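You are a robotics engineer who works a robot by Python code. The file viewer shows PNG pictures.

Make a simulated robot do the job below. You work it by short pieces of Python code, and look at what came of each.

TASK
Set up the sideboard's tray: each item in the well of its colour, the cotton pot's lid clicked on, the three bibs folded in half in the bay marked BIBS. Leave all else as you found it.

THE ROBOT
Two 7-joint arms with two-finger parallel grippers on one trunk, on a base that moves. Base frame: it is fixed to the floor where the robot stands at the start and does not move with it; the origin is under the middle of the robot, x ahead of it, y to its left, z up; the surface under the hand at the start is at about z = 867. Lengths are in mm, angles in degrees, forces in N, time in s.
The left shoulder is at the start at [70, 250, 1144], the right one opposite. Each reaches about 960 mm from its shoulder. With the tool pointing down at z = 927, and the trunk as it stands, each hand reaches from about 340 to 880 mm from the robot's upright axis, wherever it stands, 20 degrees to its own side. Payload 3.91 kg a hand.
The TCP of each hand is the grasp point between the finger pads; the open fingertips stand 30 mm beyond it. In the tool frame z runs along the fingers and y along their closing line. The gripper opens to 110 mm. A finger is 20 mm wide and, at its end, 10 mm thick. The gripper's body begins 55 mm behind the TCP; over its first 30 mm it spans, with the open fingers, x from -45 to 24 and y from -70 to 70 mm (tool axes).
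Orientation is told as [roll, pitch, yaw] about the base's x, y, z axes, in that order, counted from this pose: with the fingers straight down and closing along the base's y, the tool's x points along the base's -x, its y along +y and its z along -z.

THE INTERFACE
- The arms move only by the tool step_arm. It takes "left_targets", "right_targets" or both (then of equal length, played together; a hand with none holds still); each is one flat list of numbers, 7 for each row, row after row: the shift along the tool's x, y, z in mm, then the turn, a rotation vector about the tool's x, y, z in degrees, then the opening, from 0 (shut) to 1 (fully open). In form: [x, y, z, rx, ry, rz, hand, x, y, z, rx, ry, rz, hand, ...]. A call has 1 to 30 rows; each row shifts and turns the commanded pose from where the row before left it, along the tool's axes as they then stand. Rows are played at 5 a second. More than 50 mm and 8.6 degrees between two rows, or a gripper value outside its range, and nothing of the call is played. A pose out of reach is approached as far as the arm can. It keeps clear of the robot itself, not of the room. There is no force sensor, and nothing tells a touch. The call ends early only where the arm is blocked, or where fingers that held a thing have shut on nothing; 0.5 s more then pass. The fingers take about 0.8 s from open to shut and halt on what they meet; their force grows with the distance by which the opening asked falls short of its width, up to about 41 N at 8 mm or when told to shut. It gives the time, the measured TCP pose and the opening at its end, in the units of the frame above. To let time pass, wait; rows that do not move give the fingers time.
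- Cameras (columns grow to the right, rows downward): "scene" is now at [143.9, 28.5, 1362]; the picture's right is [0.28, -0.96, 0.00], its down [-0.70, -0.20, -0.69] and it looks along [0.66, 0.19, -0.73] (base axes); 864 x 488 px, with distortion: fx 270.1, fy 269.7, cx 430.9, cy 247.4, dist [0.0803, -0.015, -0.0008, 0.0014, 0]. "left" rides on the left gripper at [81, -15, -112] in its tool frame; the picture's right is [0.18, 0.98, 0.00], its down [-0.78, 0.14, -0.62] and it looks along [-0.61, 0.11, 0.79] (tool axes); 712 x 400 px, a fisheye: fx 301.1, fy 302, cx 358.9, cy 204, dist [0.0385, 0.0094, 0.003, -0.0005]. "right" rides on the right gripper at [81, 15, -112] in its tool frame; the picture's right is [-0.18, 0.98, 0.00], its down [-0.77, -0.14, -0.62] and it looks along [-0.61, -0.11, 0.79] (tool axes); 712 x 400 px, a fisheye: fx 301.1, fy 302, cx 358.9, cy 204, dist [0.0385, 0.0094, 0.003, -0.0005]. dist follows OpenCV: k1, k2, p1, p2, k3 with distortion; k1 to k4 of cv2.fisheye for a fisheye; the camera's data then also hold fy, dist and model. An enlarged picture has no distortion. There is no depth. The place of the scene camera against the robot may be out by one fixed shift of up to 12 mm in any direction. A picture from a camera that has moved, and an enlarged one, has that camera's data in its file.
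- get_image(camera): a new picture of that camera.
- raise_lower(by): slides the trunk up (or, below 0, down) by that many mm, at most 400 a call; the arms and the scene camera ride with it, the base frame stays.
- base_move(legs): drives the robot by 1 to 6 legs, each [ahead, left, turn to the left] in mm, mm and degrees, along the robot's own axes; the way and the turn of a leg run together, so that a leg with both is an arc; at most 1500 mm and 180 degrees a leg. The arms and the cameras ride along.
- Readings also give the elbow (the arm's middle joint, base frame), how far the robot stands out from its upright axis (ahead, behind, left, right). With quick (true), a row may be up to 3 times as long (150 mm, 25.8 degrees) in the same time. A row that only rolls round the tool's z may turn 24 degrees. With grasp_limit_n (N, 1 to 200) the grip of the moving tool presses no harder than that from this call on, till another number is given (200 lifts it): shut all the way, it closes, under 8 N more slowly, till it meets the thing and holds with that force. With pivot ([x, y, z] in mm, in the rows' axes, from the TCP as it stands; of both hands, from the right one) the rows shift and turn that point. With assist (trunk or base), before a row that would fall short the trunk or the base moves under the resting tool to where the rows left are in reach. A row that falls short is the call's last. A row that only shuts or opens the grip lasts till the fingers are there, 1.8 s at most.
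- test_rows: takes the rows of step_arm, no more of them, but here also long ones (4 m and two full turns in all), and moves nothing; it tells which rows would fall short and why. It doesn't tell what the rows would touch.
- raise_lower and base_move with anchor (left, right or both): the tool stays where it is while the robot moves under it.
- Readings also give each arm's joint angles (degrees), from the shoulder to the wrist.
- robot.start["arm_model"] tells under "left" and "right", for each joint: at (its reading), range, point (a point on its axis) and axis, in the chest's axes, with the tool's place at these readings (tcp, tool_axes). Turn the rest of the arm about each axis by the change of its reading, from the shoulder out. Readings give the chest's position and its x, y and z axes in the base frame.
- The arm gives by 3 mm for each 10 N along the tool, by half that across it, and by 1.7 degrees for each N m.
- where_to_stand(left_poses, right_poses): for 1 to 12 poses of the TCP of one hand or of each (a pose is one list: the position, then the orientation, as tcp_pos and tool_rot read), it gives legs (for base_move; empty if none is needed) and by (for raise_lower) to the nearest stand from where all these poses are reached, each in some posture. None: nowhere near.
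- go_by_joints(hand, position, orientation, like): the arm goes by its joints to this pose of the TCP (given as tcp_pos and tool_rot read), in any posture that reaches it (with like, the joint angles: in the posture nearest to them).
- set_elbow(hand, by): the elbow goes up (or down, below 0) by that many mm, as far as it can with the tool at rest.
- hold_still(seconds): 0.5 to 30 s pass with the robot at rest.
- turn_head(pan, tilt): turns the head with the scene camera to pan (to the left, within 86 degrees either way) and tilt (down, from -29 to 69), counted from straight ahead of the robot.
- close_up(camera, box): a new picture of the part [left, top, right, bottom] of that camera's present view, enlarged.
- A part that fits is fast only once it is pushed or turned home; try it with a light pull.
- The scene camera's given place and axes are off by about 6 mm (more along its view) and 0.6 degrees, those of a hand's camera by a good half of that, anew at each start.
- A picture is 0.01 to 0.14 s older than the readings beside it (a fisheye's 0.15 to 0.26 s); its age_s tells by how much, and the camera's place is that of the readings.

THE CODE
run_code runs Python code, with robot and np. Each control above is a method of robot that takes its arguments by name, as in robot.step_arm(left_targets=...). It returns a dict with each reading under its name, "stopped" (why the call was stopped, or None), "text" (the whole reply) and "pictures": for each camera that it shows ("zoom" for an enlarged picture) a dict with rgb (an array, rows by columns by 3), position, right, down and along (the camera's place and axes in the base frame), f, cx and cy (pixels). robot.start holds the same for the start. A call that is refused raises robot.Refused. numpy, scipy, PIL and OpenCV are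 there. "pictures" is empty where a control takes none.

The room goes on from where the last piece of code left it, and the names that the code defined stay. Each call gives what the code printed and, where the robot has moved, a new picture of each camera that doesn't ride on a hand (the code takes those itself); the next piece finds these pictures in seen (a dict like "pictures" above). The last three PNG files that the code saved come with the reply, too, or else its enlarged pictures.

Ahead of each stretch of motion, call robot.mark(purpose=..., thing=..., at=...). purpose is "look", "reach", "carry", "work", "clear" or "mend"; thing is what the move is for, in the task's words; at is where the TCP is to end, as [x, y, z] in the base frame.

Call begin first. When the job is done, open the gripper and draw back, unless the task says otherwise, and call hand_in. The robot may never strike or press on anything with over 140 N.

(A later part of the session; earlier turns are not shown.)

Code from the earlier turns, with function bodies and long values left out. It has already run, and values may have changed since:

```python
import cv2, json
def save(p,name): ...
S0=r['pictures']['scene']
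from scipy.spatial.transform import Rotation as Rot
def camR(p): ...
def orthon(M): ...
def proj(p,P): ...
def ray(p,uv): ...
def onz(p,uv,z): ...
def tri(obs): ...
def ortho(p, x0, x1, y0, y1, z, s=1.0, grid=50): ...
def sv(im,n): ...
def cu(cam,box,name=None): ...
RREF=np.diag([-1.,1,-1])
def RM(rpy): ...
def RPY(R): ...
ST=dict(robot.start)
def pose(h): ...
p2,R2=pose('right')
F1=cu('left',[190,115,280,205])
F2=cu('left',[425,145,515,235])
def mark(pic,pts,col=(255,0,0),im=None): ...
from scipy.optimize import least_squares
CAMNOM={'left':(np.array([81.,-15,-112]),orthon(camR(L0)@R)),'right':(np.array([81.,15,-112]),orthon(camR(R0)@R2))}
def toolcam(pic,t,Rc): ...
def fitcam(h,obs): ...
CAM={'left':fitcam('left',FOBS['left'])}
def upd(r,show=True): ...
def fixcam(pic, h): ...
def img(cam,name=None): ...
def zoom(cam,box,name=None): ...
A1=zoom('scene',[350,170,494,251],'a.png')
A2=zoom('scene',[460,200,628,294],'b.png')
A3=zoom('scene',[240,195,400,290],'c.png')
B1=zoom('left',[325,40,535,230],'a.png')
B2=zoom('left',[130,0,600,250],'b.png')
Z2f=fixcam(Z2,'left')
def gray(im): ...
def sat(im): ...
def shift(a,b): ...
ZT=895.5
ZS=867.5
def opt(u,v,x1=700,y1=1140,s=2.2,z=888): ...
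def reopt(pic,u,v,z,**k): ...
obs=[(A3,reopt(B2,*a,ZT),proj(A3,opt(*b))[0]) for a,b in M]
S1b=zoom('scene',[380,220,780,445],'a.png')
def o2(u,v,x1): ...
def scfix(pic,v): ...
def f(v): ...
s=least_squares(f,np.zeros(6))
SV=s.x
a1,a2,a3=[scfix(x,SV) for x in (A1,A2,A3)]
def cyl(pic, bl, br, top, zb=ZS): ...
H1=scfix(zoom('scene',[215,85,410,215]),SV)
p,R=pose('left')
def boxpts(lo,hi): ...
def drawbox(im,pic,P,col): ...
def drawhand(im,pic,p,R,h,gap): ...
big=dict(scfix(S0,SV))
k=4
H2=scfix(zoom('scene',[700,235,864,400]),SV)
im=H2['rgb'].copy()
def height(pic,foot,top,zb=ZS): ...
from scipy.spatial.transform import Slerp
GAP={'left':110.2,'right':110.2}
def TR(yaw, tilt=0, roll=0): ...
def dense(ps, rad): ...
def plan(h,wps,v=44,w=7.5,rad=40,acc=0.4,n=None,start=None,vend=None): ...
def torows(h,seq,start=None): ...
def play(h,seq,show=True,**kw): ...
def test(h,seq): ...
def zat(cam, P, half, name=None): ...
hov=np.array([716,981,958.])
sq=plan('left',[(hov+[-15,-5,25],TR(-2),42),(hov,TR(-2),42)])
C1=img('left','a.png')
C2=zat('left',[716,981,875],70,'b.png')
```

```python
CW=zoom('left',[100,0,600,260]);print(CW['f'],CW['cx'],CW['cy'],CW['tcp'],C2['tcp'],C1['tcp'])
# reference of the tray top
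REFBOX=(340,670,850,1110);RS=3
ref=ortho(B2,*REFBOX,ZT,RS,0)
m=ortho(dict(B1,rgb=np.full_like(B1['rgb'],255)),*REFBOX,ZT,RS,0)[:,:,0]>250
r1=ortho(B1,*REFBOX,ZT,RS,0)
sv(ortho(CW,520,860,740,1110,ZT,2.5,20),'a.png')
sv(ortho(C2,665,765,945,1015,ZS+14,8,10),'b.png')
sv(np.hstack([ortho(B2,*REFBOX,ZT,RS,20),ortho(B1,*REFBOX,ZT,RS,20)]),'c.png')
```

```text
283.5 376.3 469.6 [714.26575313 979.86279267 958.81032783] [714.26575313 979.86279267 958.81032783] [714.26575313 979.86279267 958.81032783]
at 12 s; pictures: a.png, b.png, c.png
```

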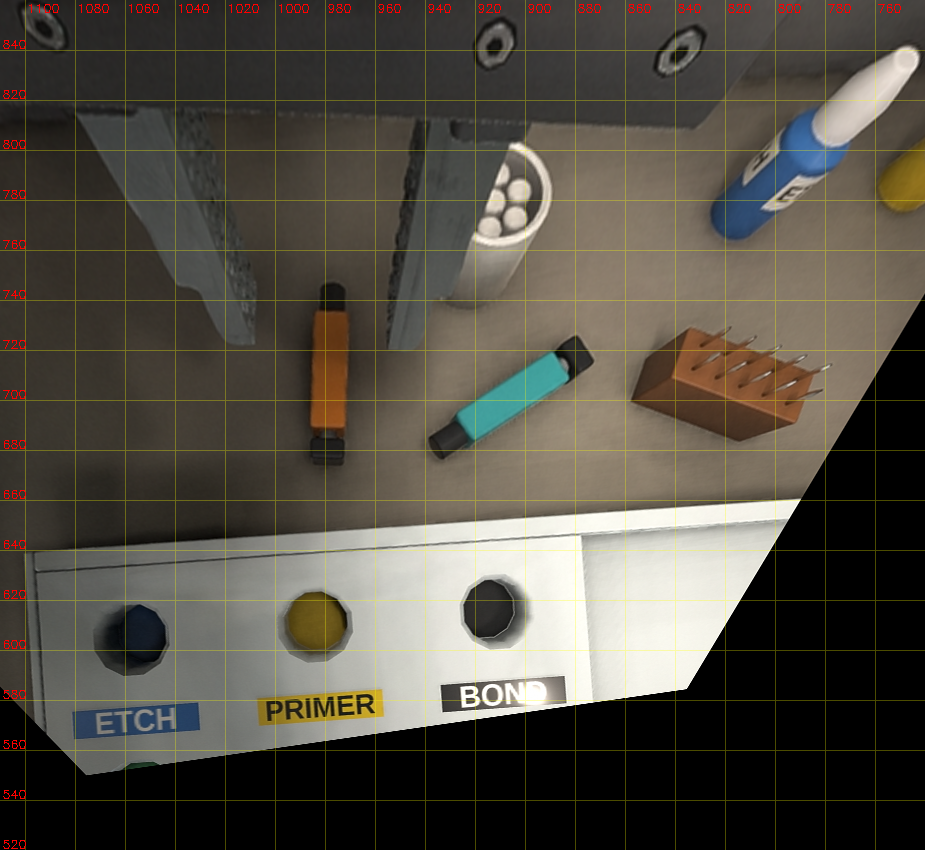

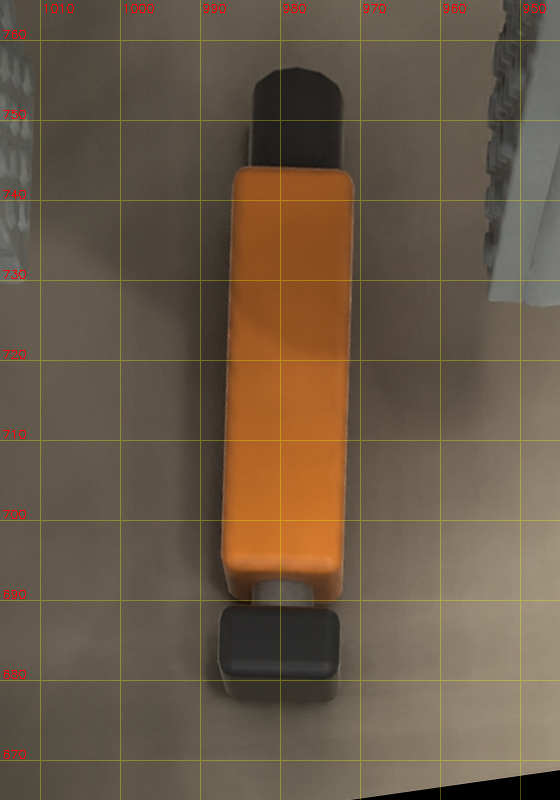

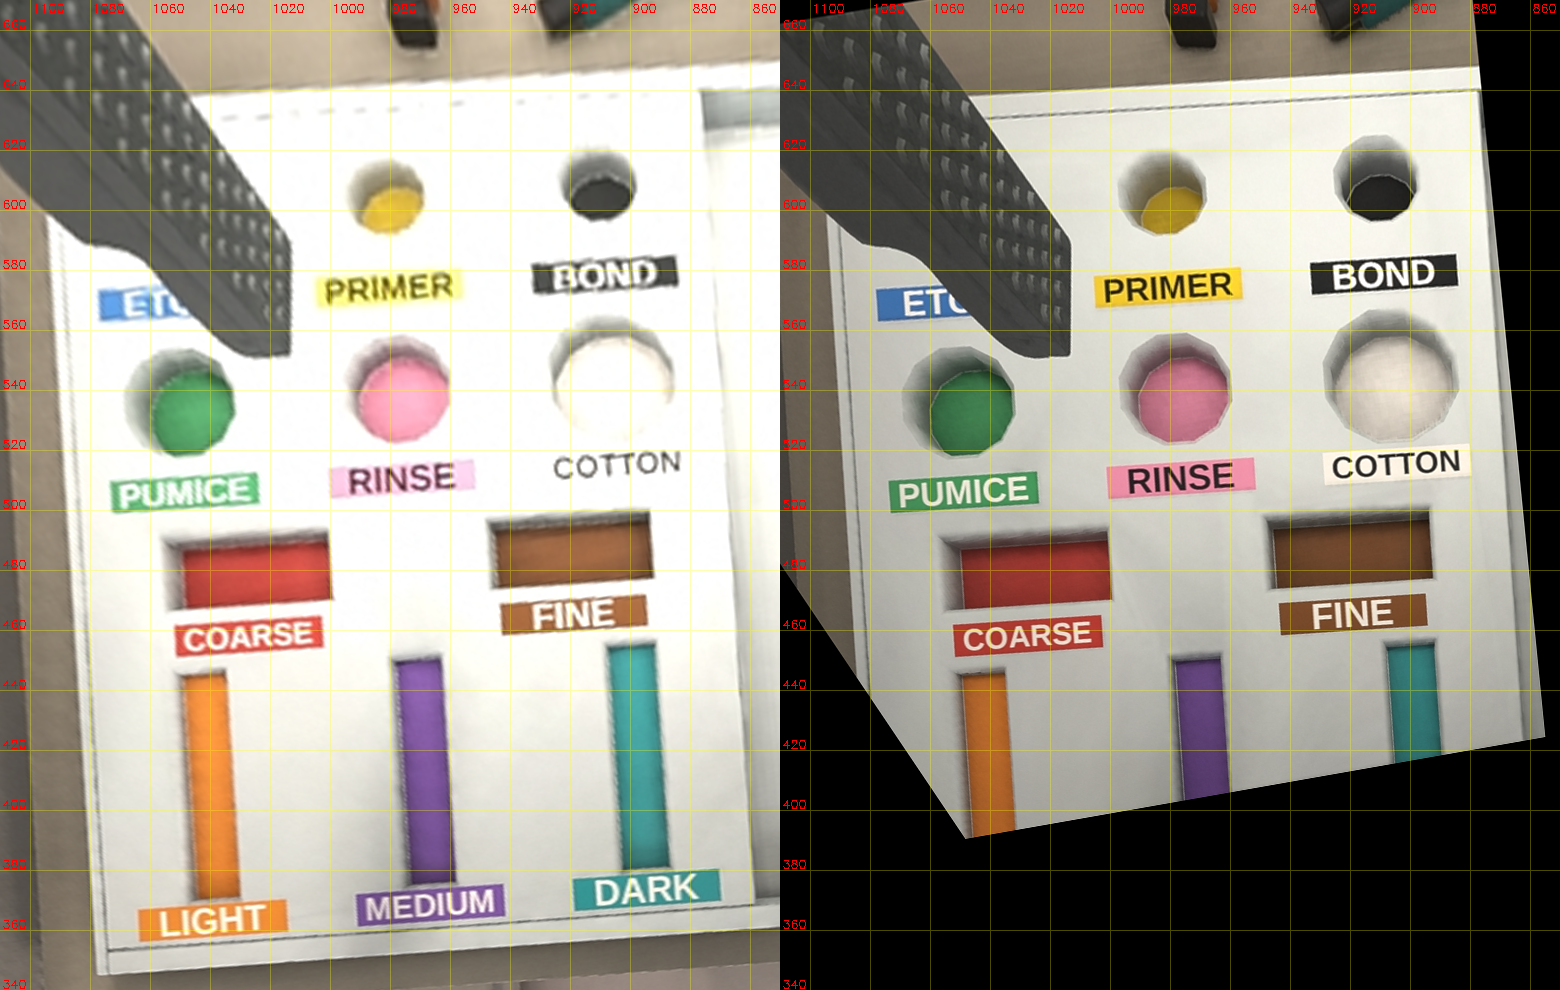

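```python
LAB0={'etch':(570.5,1054),'primer':(574.5,980.5),'bond':(578.7,908.7),'pumice':(505.7,1048.7),'rinse':(511,976),'coarse':(458,1027.3),'fine':(465.5,919),'light':(363,1039),'medium':(368,965.5),'dark':(373.5,894.5)}
LCOL={'etch':(60,115,195),'primer':(235,190,30),'bond':(35,35,35),'pumice':(60,160,80),'rinse':(235,130,170),'coarse':(200,55,45),'fine':(135,80,40),'light':(230,125,35),'medium':(115,70,170),'dark':(40,150,150)}
from scipy.ndimage import map_coordinates,gaussian_filter1d
def samp(pic,P):
    uv=proj(pic,P.reshape(-1,3)).astype(np.float32);H,W=pic['rgb'].shape[:2]
    ok=(uv[:,0]>1)&(uv[:,0]<W-2)&(uv[:,1]>1)&(uv[:,1]<H-2)
    f=pic['rgb'].astype(np.float32)
    v=np.stack([map_coordinates(f[:,:,c],[uv[:,1],uv[:,0]],order=1) for c in range(3)],1);v[~ok]=np.nan
    return v.reshape(P.shape[:-1]+(3,))
def findlabel(pic,name,c,ang=3.7,z=None,win=7,W=49.3,Hh=10.6):
    z=ZT if z is None else z
    a=np.radians(ang);ex=np.array([np.cos(a),np.sin(a),0]);ey=np.array([-np.sin(a),np.cos(a),0]);c=np.array([c[0],c[1],z]);s=4
    A=np.arange(-Hh/2-win-2,Hh/2+win+2,1/s);B=np.arange(-W/2-win-2,W/2+win+2,1/s)
    im=samp(pic,c+A[:,None,None]*ex+B[None,:,None]*ey)
    mn=im.min(2)
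    if np.isnan(mn).mean()>0.5:return None
    wh=np.nanpercentile(mn,85);d=np.nan_to_num(1-mn/wh,nan=0.3).clip(0,.45).astype(np.float32)
    T=np.zeros((int((Hh+3)*s),int((W+3)*s)),np.float32);T[:]=-1;T[6:-6,6:-6]=1.3;T[11:-11,14:-14]=0;T[T>0]*=-T[T<0].sum()/T[T>0].sum()
    sc=cv2.matchTemplate(d,T,cv2.TM_CCORR);i,j=np.unravel_index(sc.argmax(),sc.shape)
    c=c+(A[i]+(T.shape[0]-1)/2/s)*ex+(B[j]+(T.shape[1]-1)/2/s)*ey
    lines=[];t=np.arange(-1.6,1.61,0.1)
    for nrm,tan,off,ext in((ex,ey,Hh/2,W/2),(ey,ex,W/2,Hh/2),(-ex,ey,Hh/2,W/2),(-ey,ex,W/2,Hh/2)):
        ss=np.linspace(-ext+1.2,ext-1.2,30 if ext>10 else 10)
        pr=samp(pic,c+off*nrm+ss[:,None,None]*tan+t[None,:,None]*nrm)
        if np.isnan(pr).any():return None
        gq=gaussian_filter1d(pr.min(2),1.5,axis=1,order=1);k=gq.argmax(1);mx=gq.max(1)
        e=np.array([(lambda w_,tt:(w_*tt).sum()/max(w_.sum(),1e-6))(np.clip(gq[q,max(0,k[q]-6):k[q]+7]-0.4*mx[q],0,None),t[max(0,k[q]-6):k[q]+7]) for q in range(len(ss))])
        good=mx>0.012*wh
        if good.mean()<0.7:return None
        pf=np.array([0,np.median(e[good])])
        for th in (0.8,0.4,0.3):
            gd=good&(np.abs(np.polyval(pf,ss)-e)<th)
            if gd.mean()<0.55:return None
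            pf=np.polyfit(ss[gd],e[gd],1) if ext>10 else np.array([0,e[gd].mean()])
        lines.append(pf)
    w_=W+lines[1][1]+lines[3][1];h_=Hh+lines[0][1]+lines[2][1]
    cc=c+(lines[0][1]-lines[2][1])/2*ex+(lines[1][1]-lines[3][1])/2*ey
    return cc,w_,h_,ang-np.degrees((lines[0][0]-lines[2][0])/2)
for nm,pic in(('B1',B1),('B2',B2),('a3',a3),('CW',CW),('Z2',Z2f)):
    print(nm)
    for k,c in LAB0.items():
        r=findlabel(pic,k,c)
        if r: print('  ',k,r[0][:2].round(2),np.round(r[1:],2))
```

```text
B1
   primer [574.31 980.73] [49.12 10.65  3.5 ]
   bond [578.71 908.8 ] [48.82 10.55  3.49]
   pumice [ 506.1  1048.89] [49.53 10.72  3.68]
   coarse [ 458.17 1027.46] [49.52 10.74  3.8 ]
   fine [465.37 919.08] [49.05 10.7   3.81]
B2
   primer [573.89 980.31] [48.93  8.7   3.94]
   pumice [ 505.92 1048.5 ] [49.18 10.64  3.73]
   coarse [ 457.99 1027.18] [49.28 10.56  3.8 ]
   fine [465.21 918.81] [48.78 10.58  3.75]
   light [ 363.29 1039.16] [49.55 10.75  4.06]
   medium [368.42 966.6 ] [49.26 10.72  4.05]
   dark [373.52 894.53] [48.95 10.68  4.05]
a3
   etch [ 570.52 1054.36] [50.26 10.82  3.38]
   primer [574.36 980.45] [50.08  9.49  3.46]
   bond [579.5  906.82] [49.83 10.67  3.44]
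   pumice [ 506.35 1050.26] [50.37 10.7   3.55]
   coarse [ 458.05 1028.58] [50.3  10.72  3.64]
   fine [465.15 917.67] [50.12 10.76  3.6 ]
   light [ 362.71 1041.15] [50.28 10.84  3.78]
   dark [372.56 893.05] [50.21 10.79  3.8 ]
CW
   etch [ 571.83 1055.73] [50.54 11.06  4.17]
   primer [577.21 981.96] [50.06 10.98  4.16]
Z2
   pumice [ 508.1  1050.78] [51.02 11.31  3.55]
   coarse [ 459.5  1029.05] [50.59 10.93  3.67]
   fine [466.72 917.35] [50.1  10.98  3.62]
   light [ 363.43 1041.65] [50.05 11.01  4.01]
   medium [368.52 967.29] [50.72 10.8   3.88]
   dark [373.63 893.05] [50.27 10.85  3.83]
at 12 s; pictures: none, as the robot has not moved
```

```python
print(height(a1,(571,455),(570,414)),height(a3,(93,326),(78,301)))
def grip(h,gap,lim=None,show=True):
    kw={} if lim is None else {'grasp_limit_n':lim}
    r=robot.step_arm(**{h+'_targets':[0,0,0,0,0,0,gap/110.2]},**kw);GAP[h]=gap;upd(r,False)
    if show: print('grip t',r['time'],r['stopped'],'gap',ST[h+'_finger_gap'],ST[h+'_tcp_pos'],ST[h+'_tool_rot'])
    return r
play('left',plan('left',[([718.7,979,905],TR(-1.8),34)],v=30))
D1=zat('left',[718,979,880],80,'a.png');print(D1['tcp'])
sv(ortho(D1,665,765,945,1015,883,8,10),'b.png')
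```

```text
(array([663.2, 683.2, 867.5]), array([662.6, 684.1, 892.7])) (array([ 347.7, 1092.8,  867.5]), array([ 347.8, 1092.8,  885.6]))
4 rows t 12.9 stop None pos [719.2 978.7 904.9] err [ 0.5 -0.3 -0.1] rot [0.2, -0.1, -1.6] gap 35.0 elb [358.0, 908.0, 1172.0] q [98.5, 51.7, -119.1, 47.1, 109.3, -77.2, -9.7]
[718.42673041 978.65337512 904.12684727]
at 13 s; pictures: scene, a.png, b.png
```

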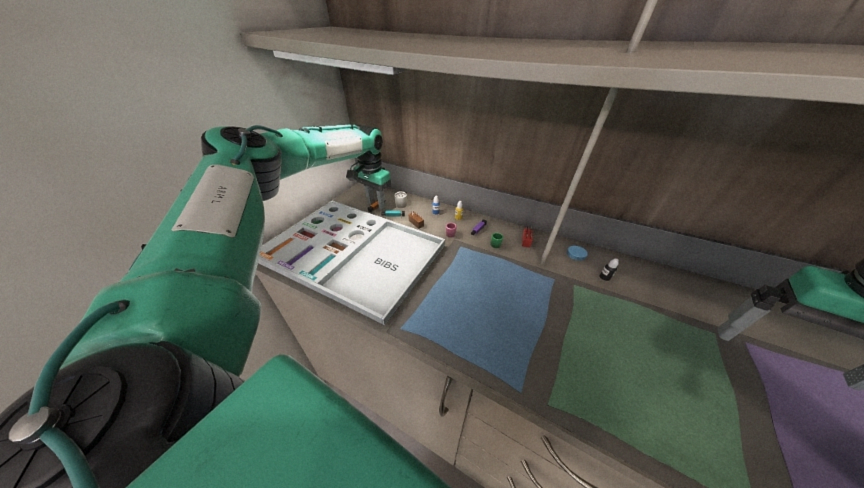

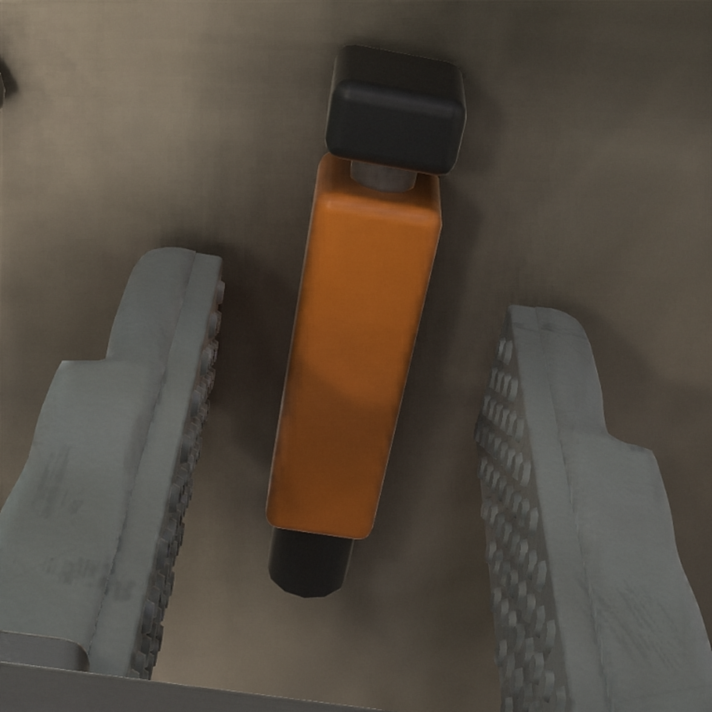

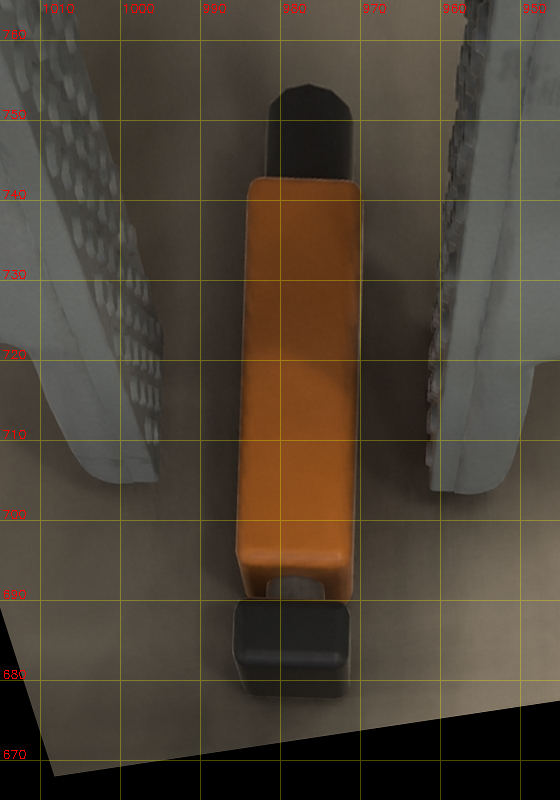

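```python
r=robot.get_image(camera='left');print(r['text'],{k:v for k,v in r.items() if k not in('pictures','text')})
D2=zat('left',[718,979,880],80);print(D2['tcp'],D2['age_s'],D1['age_s'],D2['f'],D1['f'])
sv(np.hstack([ortho(x,665,765,945,1015,883,8,10) for x in (C2,D1,D2)]),'b.png')
```

```text
taken {'stopped': None, 'taken': ''}
[718.42673041 978.65337512 904.12684727] 0.229 0.229 1252.9 1252.9
at 13 s; pictures: b.png
```

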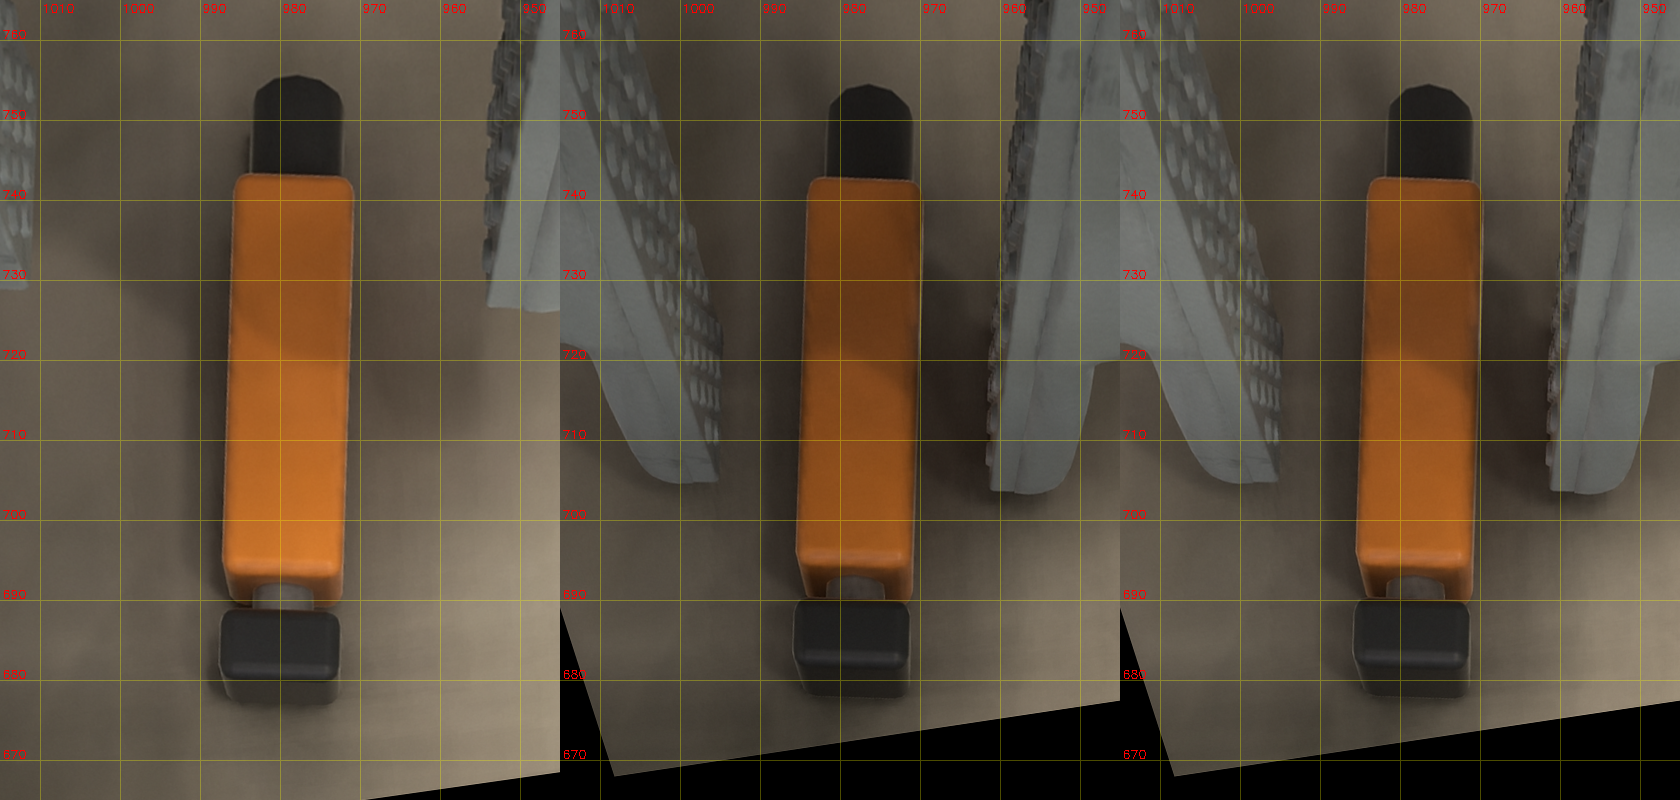

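```python
upd(robot.hold_still(seconds=0.5))
D3=zat('left',[718,979,880],80);print(D3['tcp'],D3['age_s'])
sv(np.hstack([ortho(x,665,765,945,1015,883,8,10) for x in (C2,D1,D3)]),'b.png')
```

```text
t 13.4 stopped: None
  left [719.0, 978.8, 905.1] [0.2, -0.1, -1.6] gap 35.0 elb [357.0, 908.0, 1172.1] q [98.5, 51.7, -119.1, 47.1, 109.3, -77.2, -9.7]
  right [583.1, 105.5, 1027.4] [-0.2, 0.2, 0.0] gap 110.2 elb [366.2, -191.9, 1159.1] q [92.9, 50.6, -81.9, 107.6, 94.8, -99.4, 57.5]
[718.16575264 978.79469937 904.26008859] 0.239
at 13 s; pictures: scene, b.png
```

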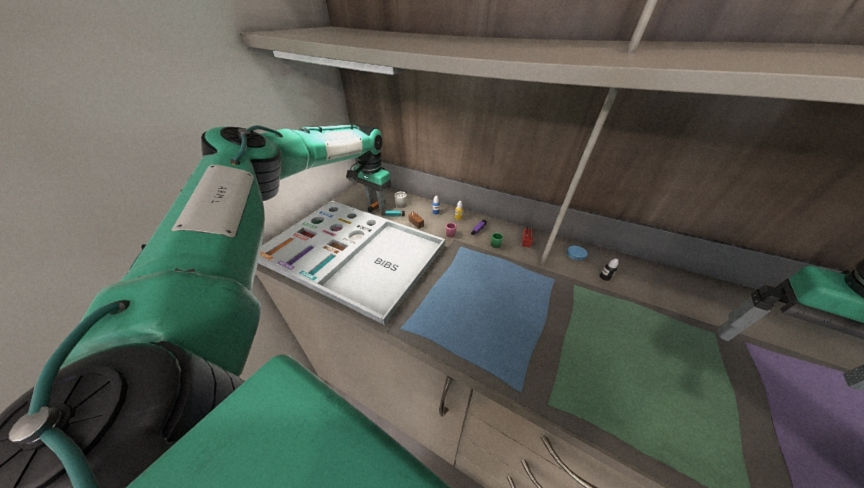

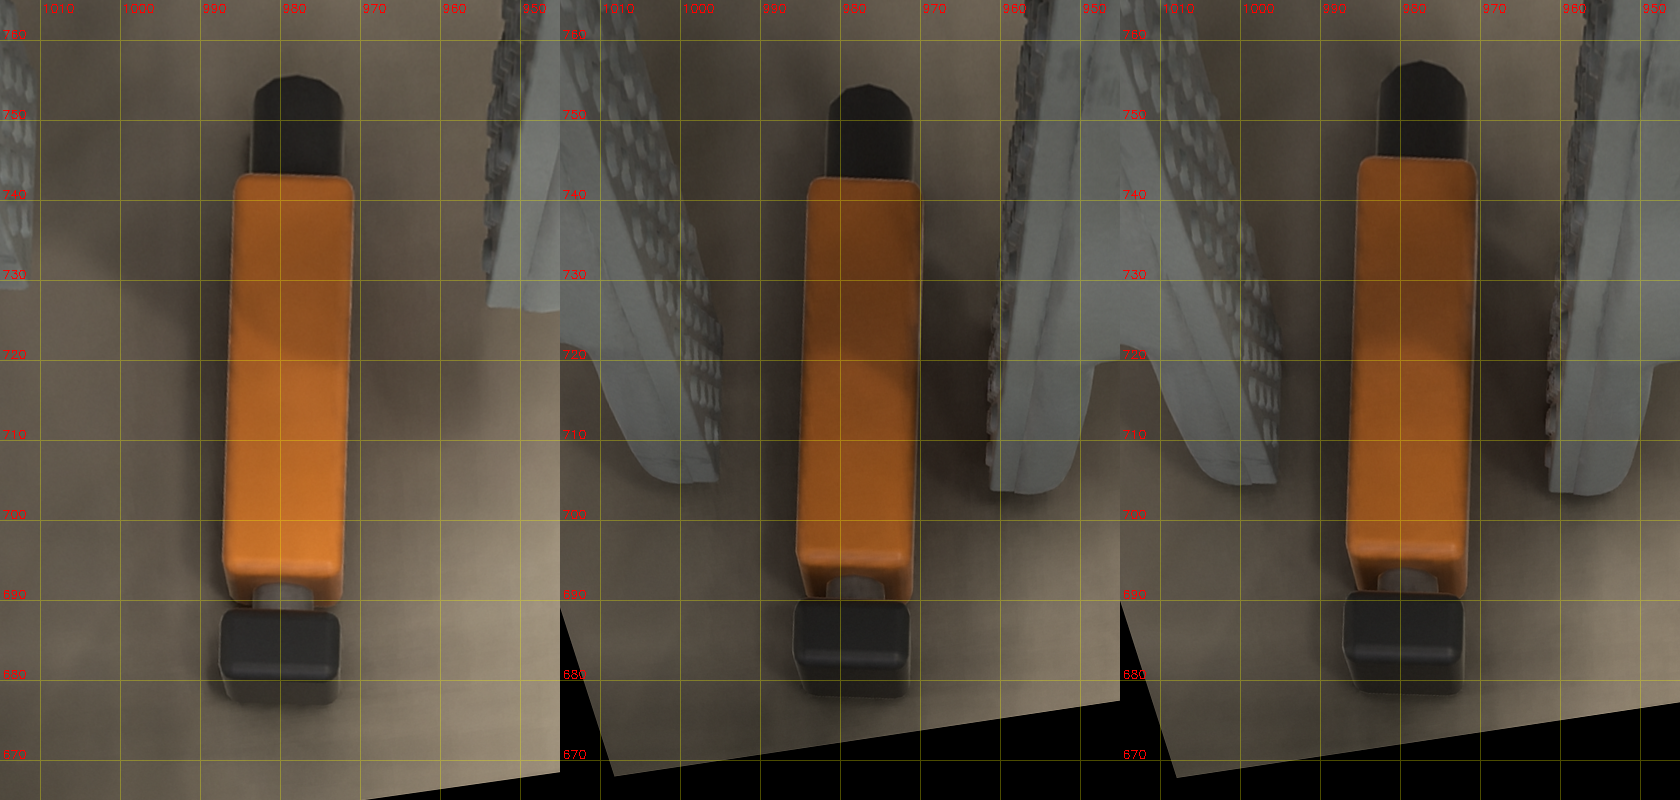

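```python
def settle(): upd(robot.hold_still(seconds=0.5),False)
grip('left',0,15)
robot.mark(purpose='carry',thing='orange syringe (LIGHT)',at=[404,1041,927])
p,R=pose('left')
tgt=np.array([404.5,1041,942.])
sq=plan('left',[(p+[0,0,62],None),(tgt+[0,0,28],TR(3.8)),(tgt,None)],rad=35)
play('left',sq);settle()
E1=zoom('left',[150,0,570,300],'a.png');E2=zat('left',[406,1041,900],95,'b.png');print(E1['tcp'],E1['f'])
for k,c in LAB0.items():
    r=findlabel(E1,k,c)
    if r: print('  ',k,r[0][:2].round(2),np.round(r[1:],2))
E3=zat('scene',[406,1041,900],72,'c.png')
```

```text
grip t 15.5 None gap 14.3 [719.3, 979.0, 905.1] [0.0, -0.1, -1.7]
11 rows t 18.0 stop None pos [ 403.6 1040.7  940.7] err [-0.9 -0.3 -1.3] rot [0.0, 0.1, 3.7] gap 14.3 elb [35.8, 996.0, 1085.9] q [126.0, 104.5, -118.5, 99.1, 82.6, -97.7, 0.0]
[ 402.59391031 1040.74544362  940.55250404] 368.4
   fine [461.43 920.22] [47.43 10.28  3.68]
   light [ 363.44 1035.93] [47.79 10.38  3.8 ]
   medium [368.06 966.05] [47.74 10.34  3.79]
at 19 s; pictures: scene, a.png, b.png, c.png
```

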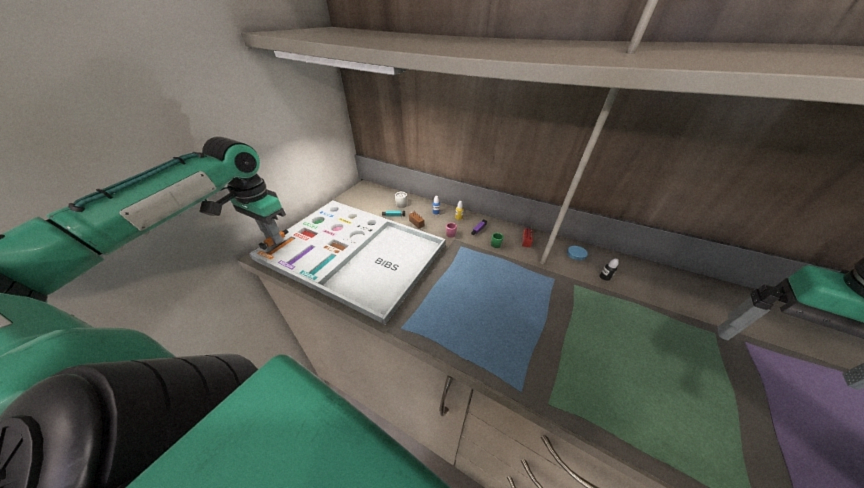

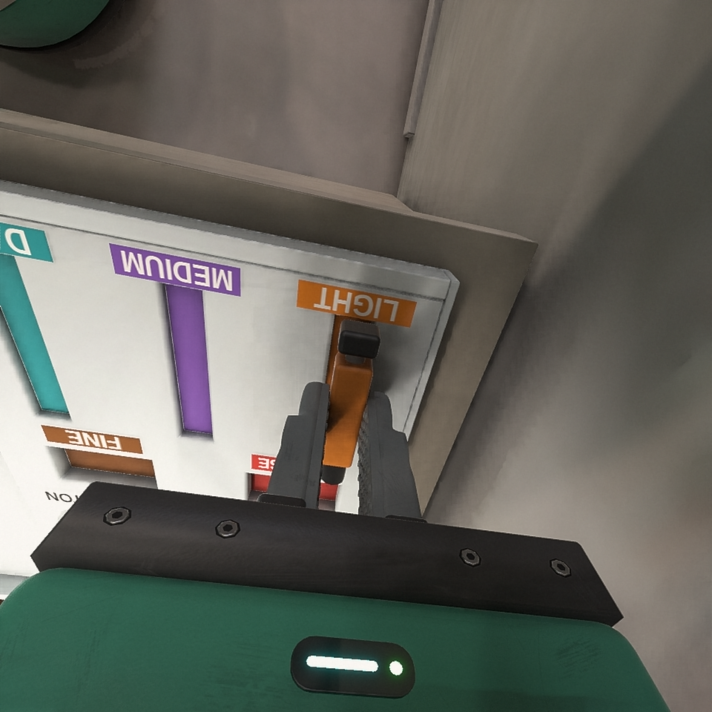

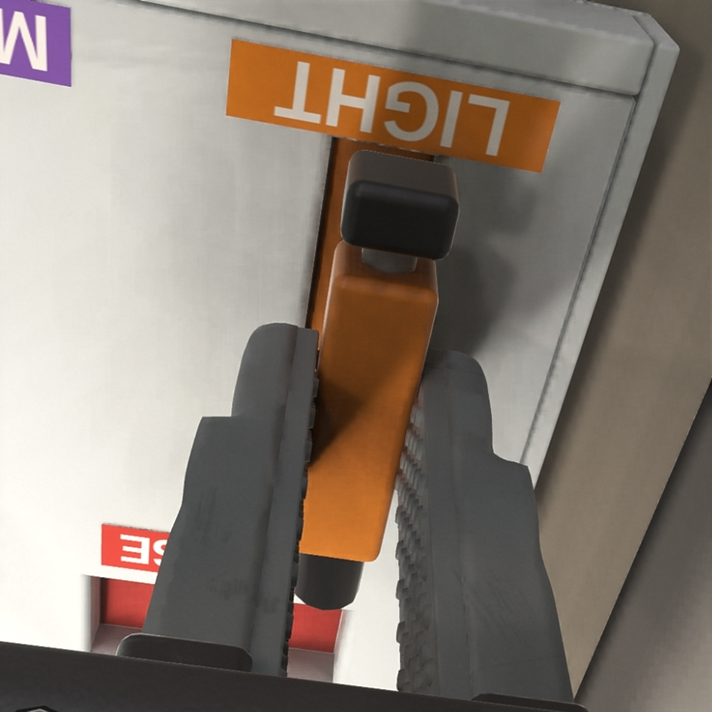

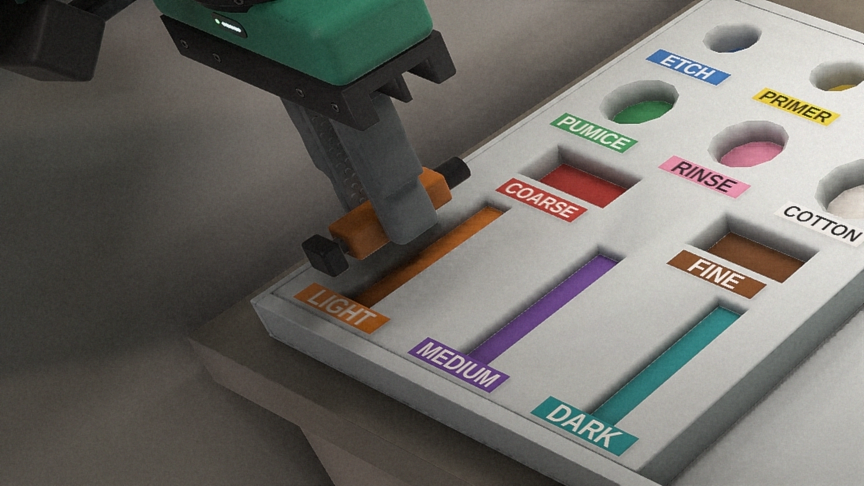

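```python
def labobs(pic,z=None,ang=3.7,guess=None,show=False,W=49.3):
    out={}
    for k,c in (guess or LAB0).items():
        for w0 in (W,W-1.5,W+1.5):
            r=findlabel(pic,k,c,ang=ang,z=z,W=w0,Hh=w0*0.216)
            if r and abs(r[2]/r[1]-0.216)<0.008:break
            r=None
        if r is None: continue
        cc,w_,h_,a=r;a=np.radians(a);ex=np.array([np.cos(a),np.sin(a),0]);ey=np.array([-np.sin(a),np.cos(a),0])
        out[k]=proj(pic,[cc+i*h_/2*ex+j*w_/2*ey for i in(-1,1) for j in(-1,1)])
        if show:print('  ',k,r[0][:2].round(2),np.round(r[1:],2))
    return out
NAMES=list(LAB0)
views=[('B',B1),('B',B2),('Z',Z2f),('C',CW),('E',E1),('E',E2),('S',a3),('S',E3)]
VO=[(g_,pic,labobs(pic)) for g_,pic in views]
print([(g_,list(o)) for g_,p_,o in VO])
def corners(c,w,h): return np.array([[c[0]+i*h/2,c[1]+j*w/2,0] for i in(-1,1) for j in(-1,1)])
Rz=lambda a:Rot.from_euler('z',a,degrees=True).as_matrix()
T0=np.array([470,980,890.]);A0=3.7
def tw(P): return np.atleast_2d(P)@Rz(A0).T+T0
def wt(P): return (np.atleast_2d(P)-T0)@Rz(A0)
def moved(pic,v):
    q=dict(pic);Rv=Rot.from_rotvec(v[3:],degrees=True).as_matrix();q['position']=np.array(pic['position'])+v[:3]
    q['right'],q['down'],q['along']=orthon(camR(pic))@Rv.T
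    if 'Rt' in pic: q['Rt']=Rv@pic['Rt'];q['tcp']=q['position']+Rv@(pic['tcp']-pic['position'])
    return q
G=['B','Z','C','E','S']
def ba(w):
    c0=np.array([wt([*LAB0[k],890])[0,:2] for k in NAMES])
    def f(x):
        c=x[:20].reshape(10,2);h=x[20];r=[]
        for g_,pic,o in VO:
            q=moved(pic,x[21+6*G.index(g_):][:6])
            for k,uv in o.items():
                P=tw(corners(c[NAMES.index(k)],w,h));d=np.linalg.norm(P[0]-q['position'])
                r+=list(((proj(q,P)-uv)*d/q['f']/0.15).ravel())
        for i in range(len(G)): r+=list(x[21+6*i:][:3]/10)+list(x[21+6*i:][3:6]/1.0)
        return r
    s=least_squares(f,np.r_[c0.ravel(),10.8,np.zeros(6*len(G))]);return s
s=ba(50);print(np.sqrt(np.mean(s.fun**2)),s.x[20])
for k,c in zip(NAMES,s.x[:20].reshape(10,2)):print(k,c.round(2))
for i,g_ in enumerate(G):print(g_,s.x[21+6*i:][:6].round(2))
ims=[]
for w in (49,50,51):
    s=ba(w);e=moved(E2,s.x[21+18:][:6]);sc=moved(E3,s.x[21+24:][:6]);print(w,e['tcp'].round(1))
    im=E3['rgb'].copy();k=3
    big=dict(sc);im=cv2.resize(im[120:320,280:480],None,fx=k,fy=k,interpolation=cv2.INTER_CUBIC)
    big['f']*=k;big['cx']=(big['cx']-280+.5)*k-.5;big['cy']=(big['cy']-120+.5)*k-.5
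    for sg in(-1,1): drawbox(im,big,e['tcp']+boxpts((-10,sg*7.3,-55),(10,sg*17.3,30))@e['Rt'].T,(255,255,0))
    ims.append(im)
sv(np.hstack(ims),'a.png')
```

```text
[('B', ['primer', 'bond', 'pumice', 'coarse', 'fine']), ('B', ['pumice', 'coarse', 'fine', 'light', 'medium', 'dark']), ('Z', ['pumice', 'coarse', 'fine', 'light', 'medium', 'dark']), ('C', ['etch', 'primer']), ('E', ['fine', 'light', 'medium']), ('E', ['light']), ('S', ['etch', 'bond', 'pumice', 'coarse', 'fine', 'light', 'medium', 'dark']), ('S', ['etch', 'pumice', 'coarse', 'fine', 'light', 'medium', 'dark'])]
0.8376748678246104 10.961617102627324
etch [111.88  65.28]
primer [111.92  -8.3 ]
bond [112.05 -82.04]
pumice [46.49 65.21]
rinse [ 4139.41 -1683.71]
coarse [-3.72 46.78]
fine [ -3.59 -63.86]
light [-99.19  64.98]
medium [-99.14  -8.61]
dark [-99.04 -82.34]
B [ 2.1  -0.01  1.49 -0.7  -0.31 -0.21]
Z [ 0.27 -1.69  0.74 -0.6  -0.26 -0.21]
C [ 4.29 -1.42 -5.25 -0.59 -0.21 -0.27]
E [-0.55  2.04  1.53 -0.04 -0.66 -0.07]
S [-6.1   1.1   3.94 -0.72 -0.46 -0.45]
49 [ 404.5 1037.3  939.8]
50 [ 403.4 1042.6  943. ]
51 [ 402.2 1047.9  946.3]
at 19 s; pictures: a.png
```

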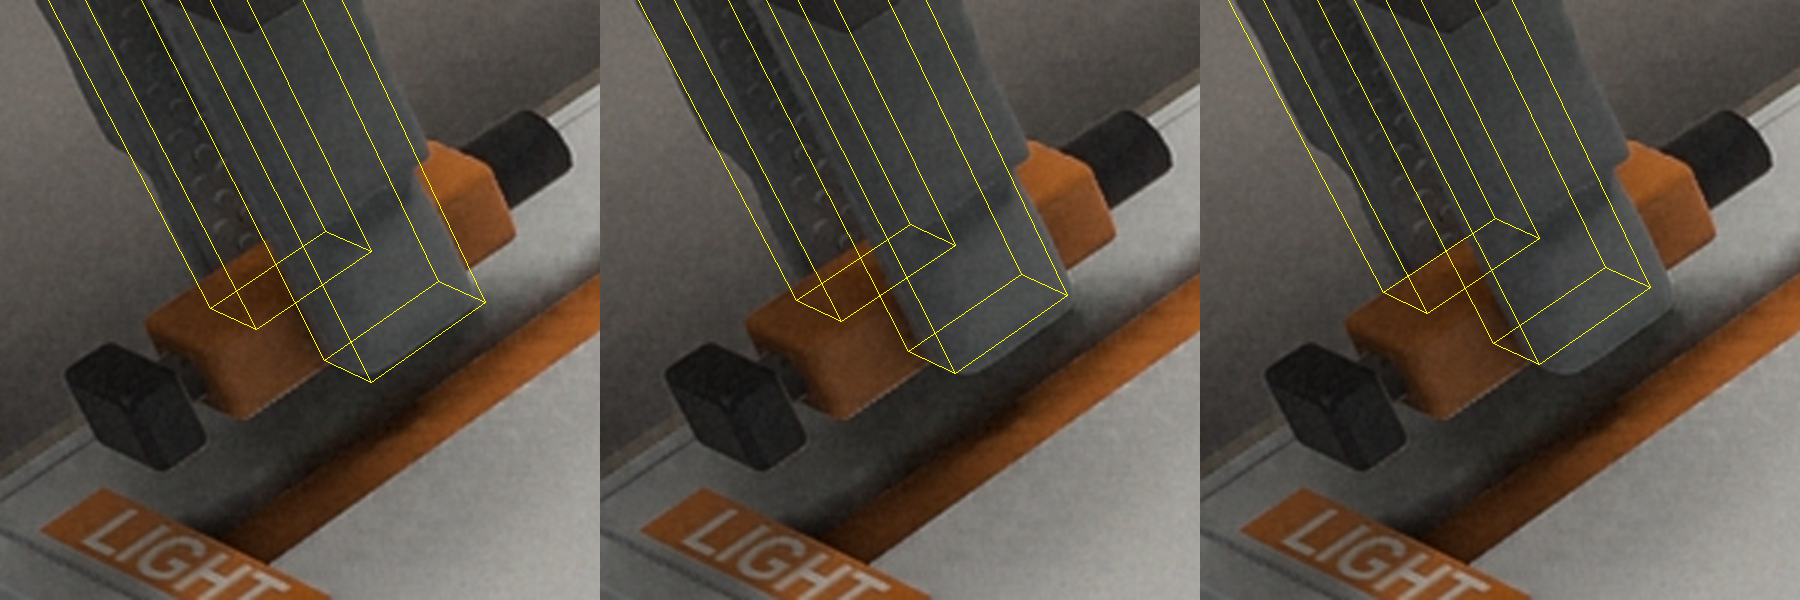

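```python
ZT=890.
s=ba(50);LT={k:c for k,c in zip(NAMES,s.x[:20].reshape(10,2))};LT['rinse']=np.array([46.5,-8.4])
LAB0={k:tuple(tw([*c,0])[0,:2]) for k,c in LT.items()}
BV={g_:s.x[21+6*i:][:6] for i,g_ in enumerate(G)}
e1,e2,e3,b1,b2,cw=moved(E1,BV['E']),moved(E2,BV['E']),moved(E3,BV['S']),moved(B1,BV['B']),moved(B2,BV['B']),moved(CW,BV['C'])
print('counter corner',tri([(e1,(537,241)),(e3,(187,336)),(b2,(686,166))]))
print('tray foot',tri([(e1,(448,283)),(e3,(272,337))]),'top',tri([(e1,(451,270)),(e3,(252,299))]))
def crop(pic,box,k):
    q=dict(pic);x0,y0,x1,y1=box;q['rgb']=cv2.resize(pic['rgb'][y0:y1,x0:x1],None,fx=k,fy=k,interpolation=cv2.INTER_CUBIC)
    q['f']*=k;q['cx']=(q['cx']-x0+.5)*k-.5;q['cy']=(q['cy']-y0+.5)*k-.5
    if 'fy' in q:q['fy']*=k
    return q
def intray(pic):
    q=dict(pic);q['position']=wt(pic['position'])[0];q['right'],q['down'],q['along']=orthon(camR(pic))@Rz(A0);return q
sv(np.hstack([ortho(intray(b1),-30,170,-115,105,0,4,10),ortho(intray(moved(a3,BV['S'])),-30,170,-115,105,0,4,10)]),'a.png')
sv(np.hstack([ortho(intray(e1),-115,15,-105,95,0,4,10),ortho(intray(e3),-115,15,-105,95,0,4,10)]),'b.png')
print(tri([(D3,(222,257))]*1+[(D3,(510,306))]) if 0 else '')
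sv(np.hstack([crop(D3,(130,220,330,420),3)['rgb'],crop(D3,(430,270,630,470),3)['rgb']]),'c.png')
```

```text
counter corner (array([ 328.64778039, 1111.42378075,  865.87554824]), [0.3, 0.1, 0.3])
tray foot (array([ 351.9967803 , 1080.90610307,  863.75462527]), [2.3, 2.3]) top (array([ 345.75503775, 1070.64822277,  894.52451591]), [1.5, 1.5])
at 19 s; pictures: a.png, b.png, c.png
```

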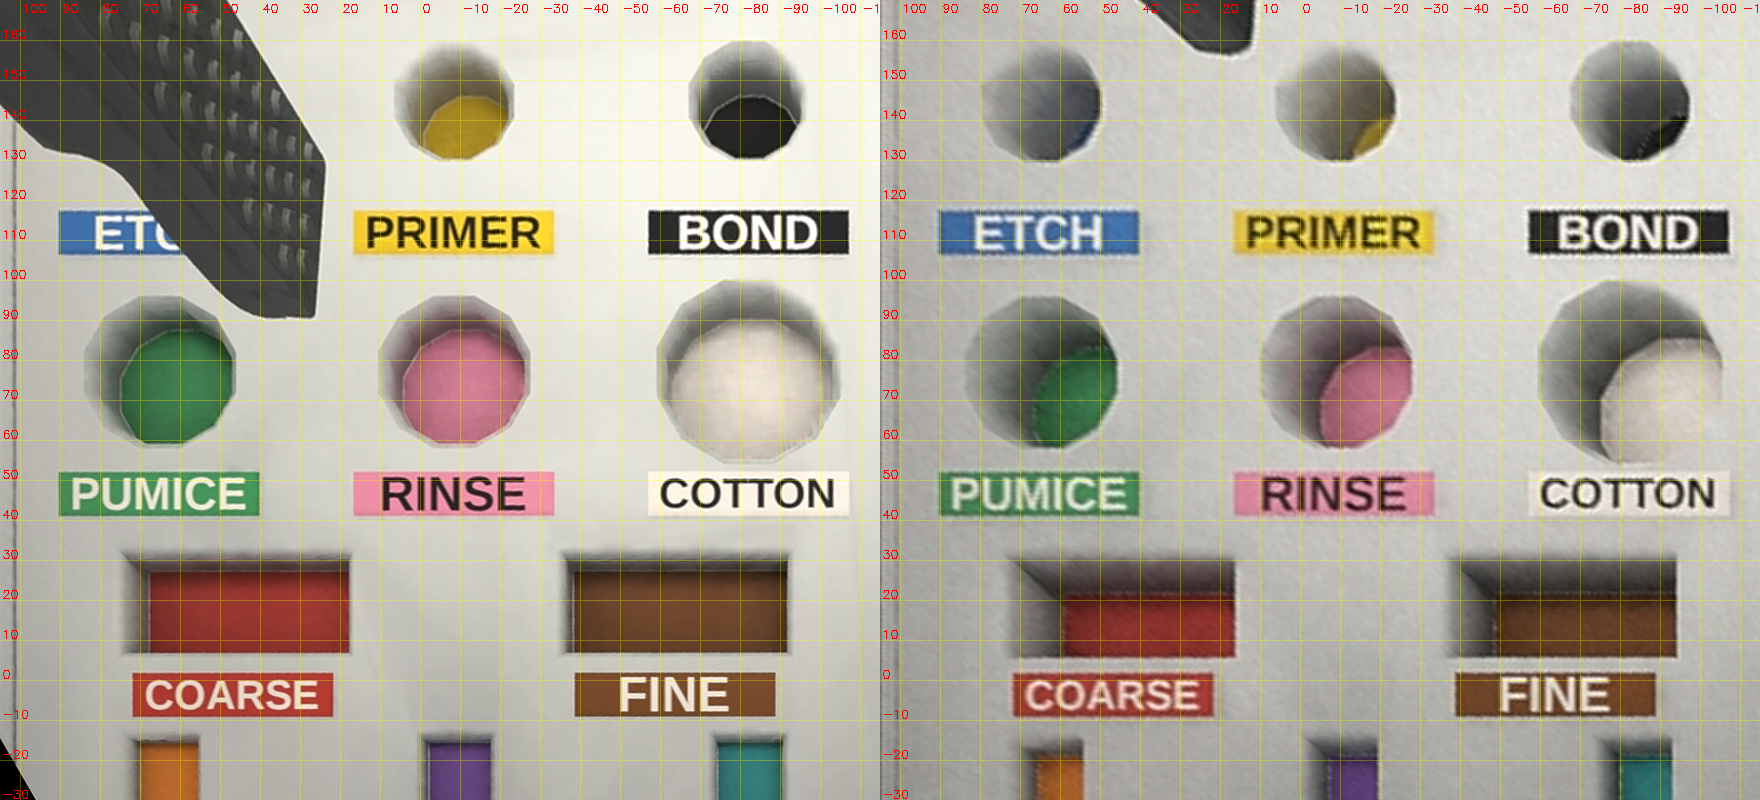

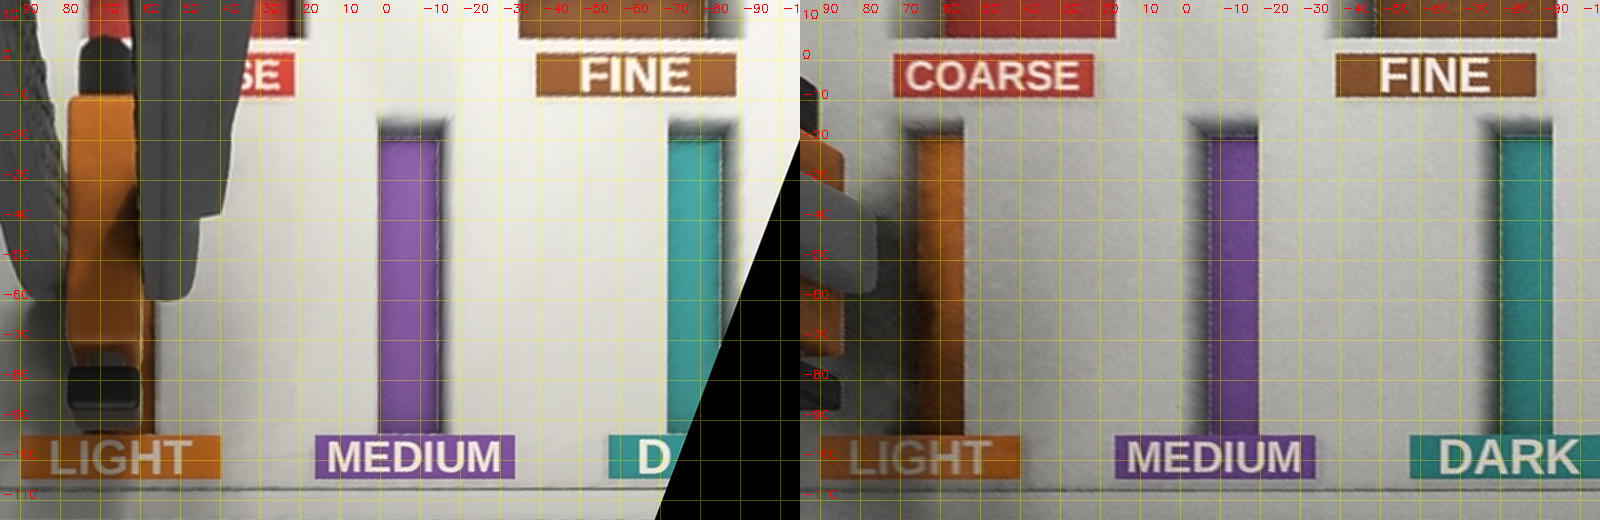

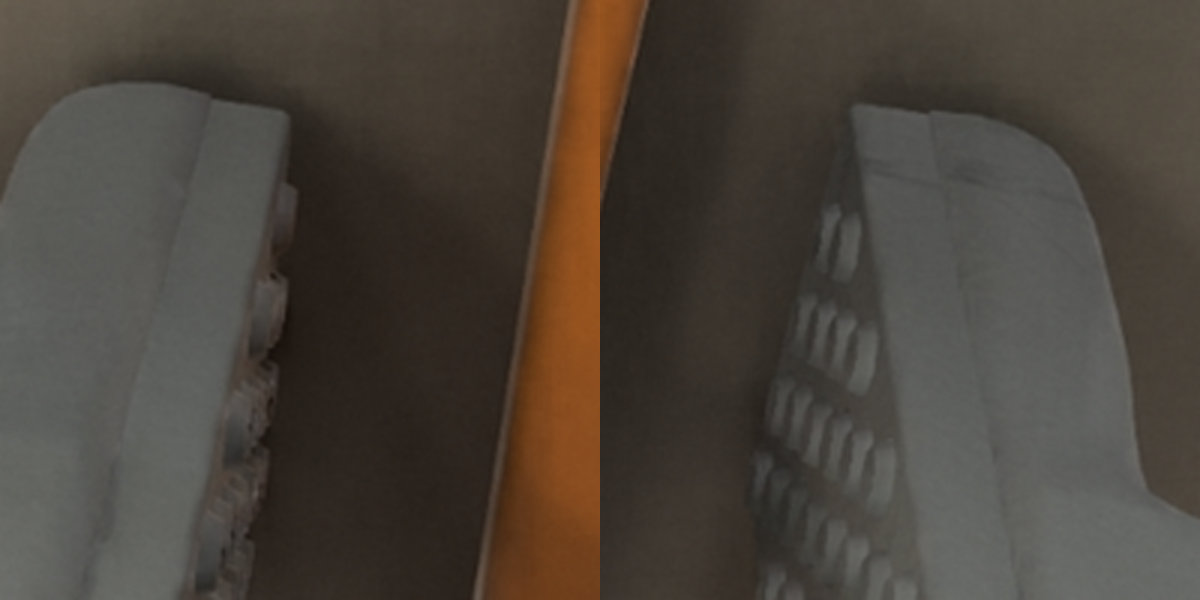

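```python
WELL={'etch':(145,65.2),'primer':(145,-8.4),'bond':(145,-82),'pumice':(77.3,65.2),'rinse':(77.3,-8.4),'cotton':(77.3,-82),'coarse':(19.3,46.7),'fine':(19.3,-63.7),'light':(-54.3,65),'medium':(-54.3,-8.6),'dark':(-54.3,-82.3)}
def intool(pic,ref=None):
    ref=ref or pic;q=dict(pic);q['position']=ref['Rt'].T@(pic['position']-ref['tcp']);q['right'],q['down'],q['along']=orthon(camR(pic))@ref['Rt'];return q
d3=intool(D3);P=onz(d3,[(227,257.6),(514,304.3)],30);print(P.round(2),P[1]-P[0])
f1=toolcam(F1,*CAM['left']);f2=toolcam(F2,*CAM['left']);P=np.r_[onz(f1,[(504,191),(517,405)],30),onz(f2,[(206,182),(121,376)],30)];print(P.round(2))
t2=intool(e2);t3=intool(e3,e2)
print('cap tip top',tri([(t2,(326,609)),(t3,(460,157))]))
sv(np.hstack([crop(t2,(250,120,500,640),1.5)['rgb'],cv2.copyMakeBorder(crop(t3,(290,130,490,300),4)['rgb'],0,100,0,0,0)]),'a.png')
def syr(pic,c,L=76,Wd=14.5,yaw=0):
    im=pic['rgb'].copy()
    drawbox(im,pic,np.array(c)+boxpts((-L/2,-Wd/2,-Wd),(L/2,Wd/2,0))@Rz(yaw).T,(0,255,255));return im
for n,c in zip('bc',[(-0.5,0,32),(1,0,33.5)]):
    sv(np.hstack([syr(crop(t2,(250,120,500,640),1.5),c),cv2.copyMakeBorder(syr(crop(t3,(290,130,490,300),4),c),0,100,0,0,0)]),n+'.png')
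```

```text
[[  9.54 -18.17  30.  ]
 [  9.55  18.07  30.  ]] [1.41444545e-02 3.62470844e+01 0.00000000e+00]
[[  9.69 -55.22  30.  ]
 [ -9.61 -55.09  30.  ]
 [  9.64  55.16  30.  ]
 [ -9.55  55.15  30.  ]]
cap tip top (array([-41.37154297,   0.7059928 ,  24.03171886]), [0.1, 0.1])
at 19 s; pictures: a.png, b.png, c.png
```

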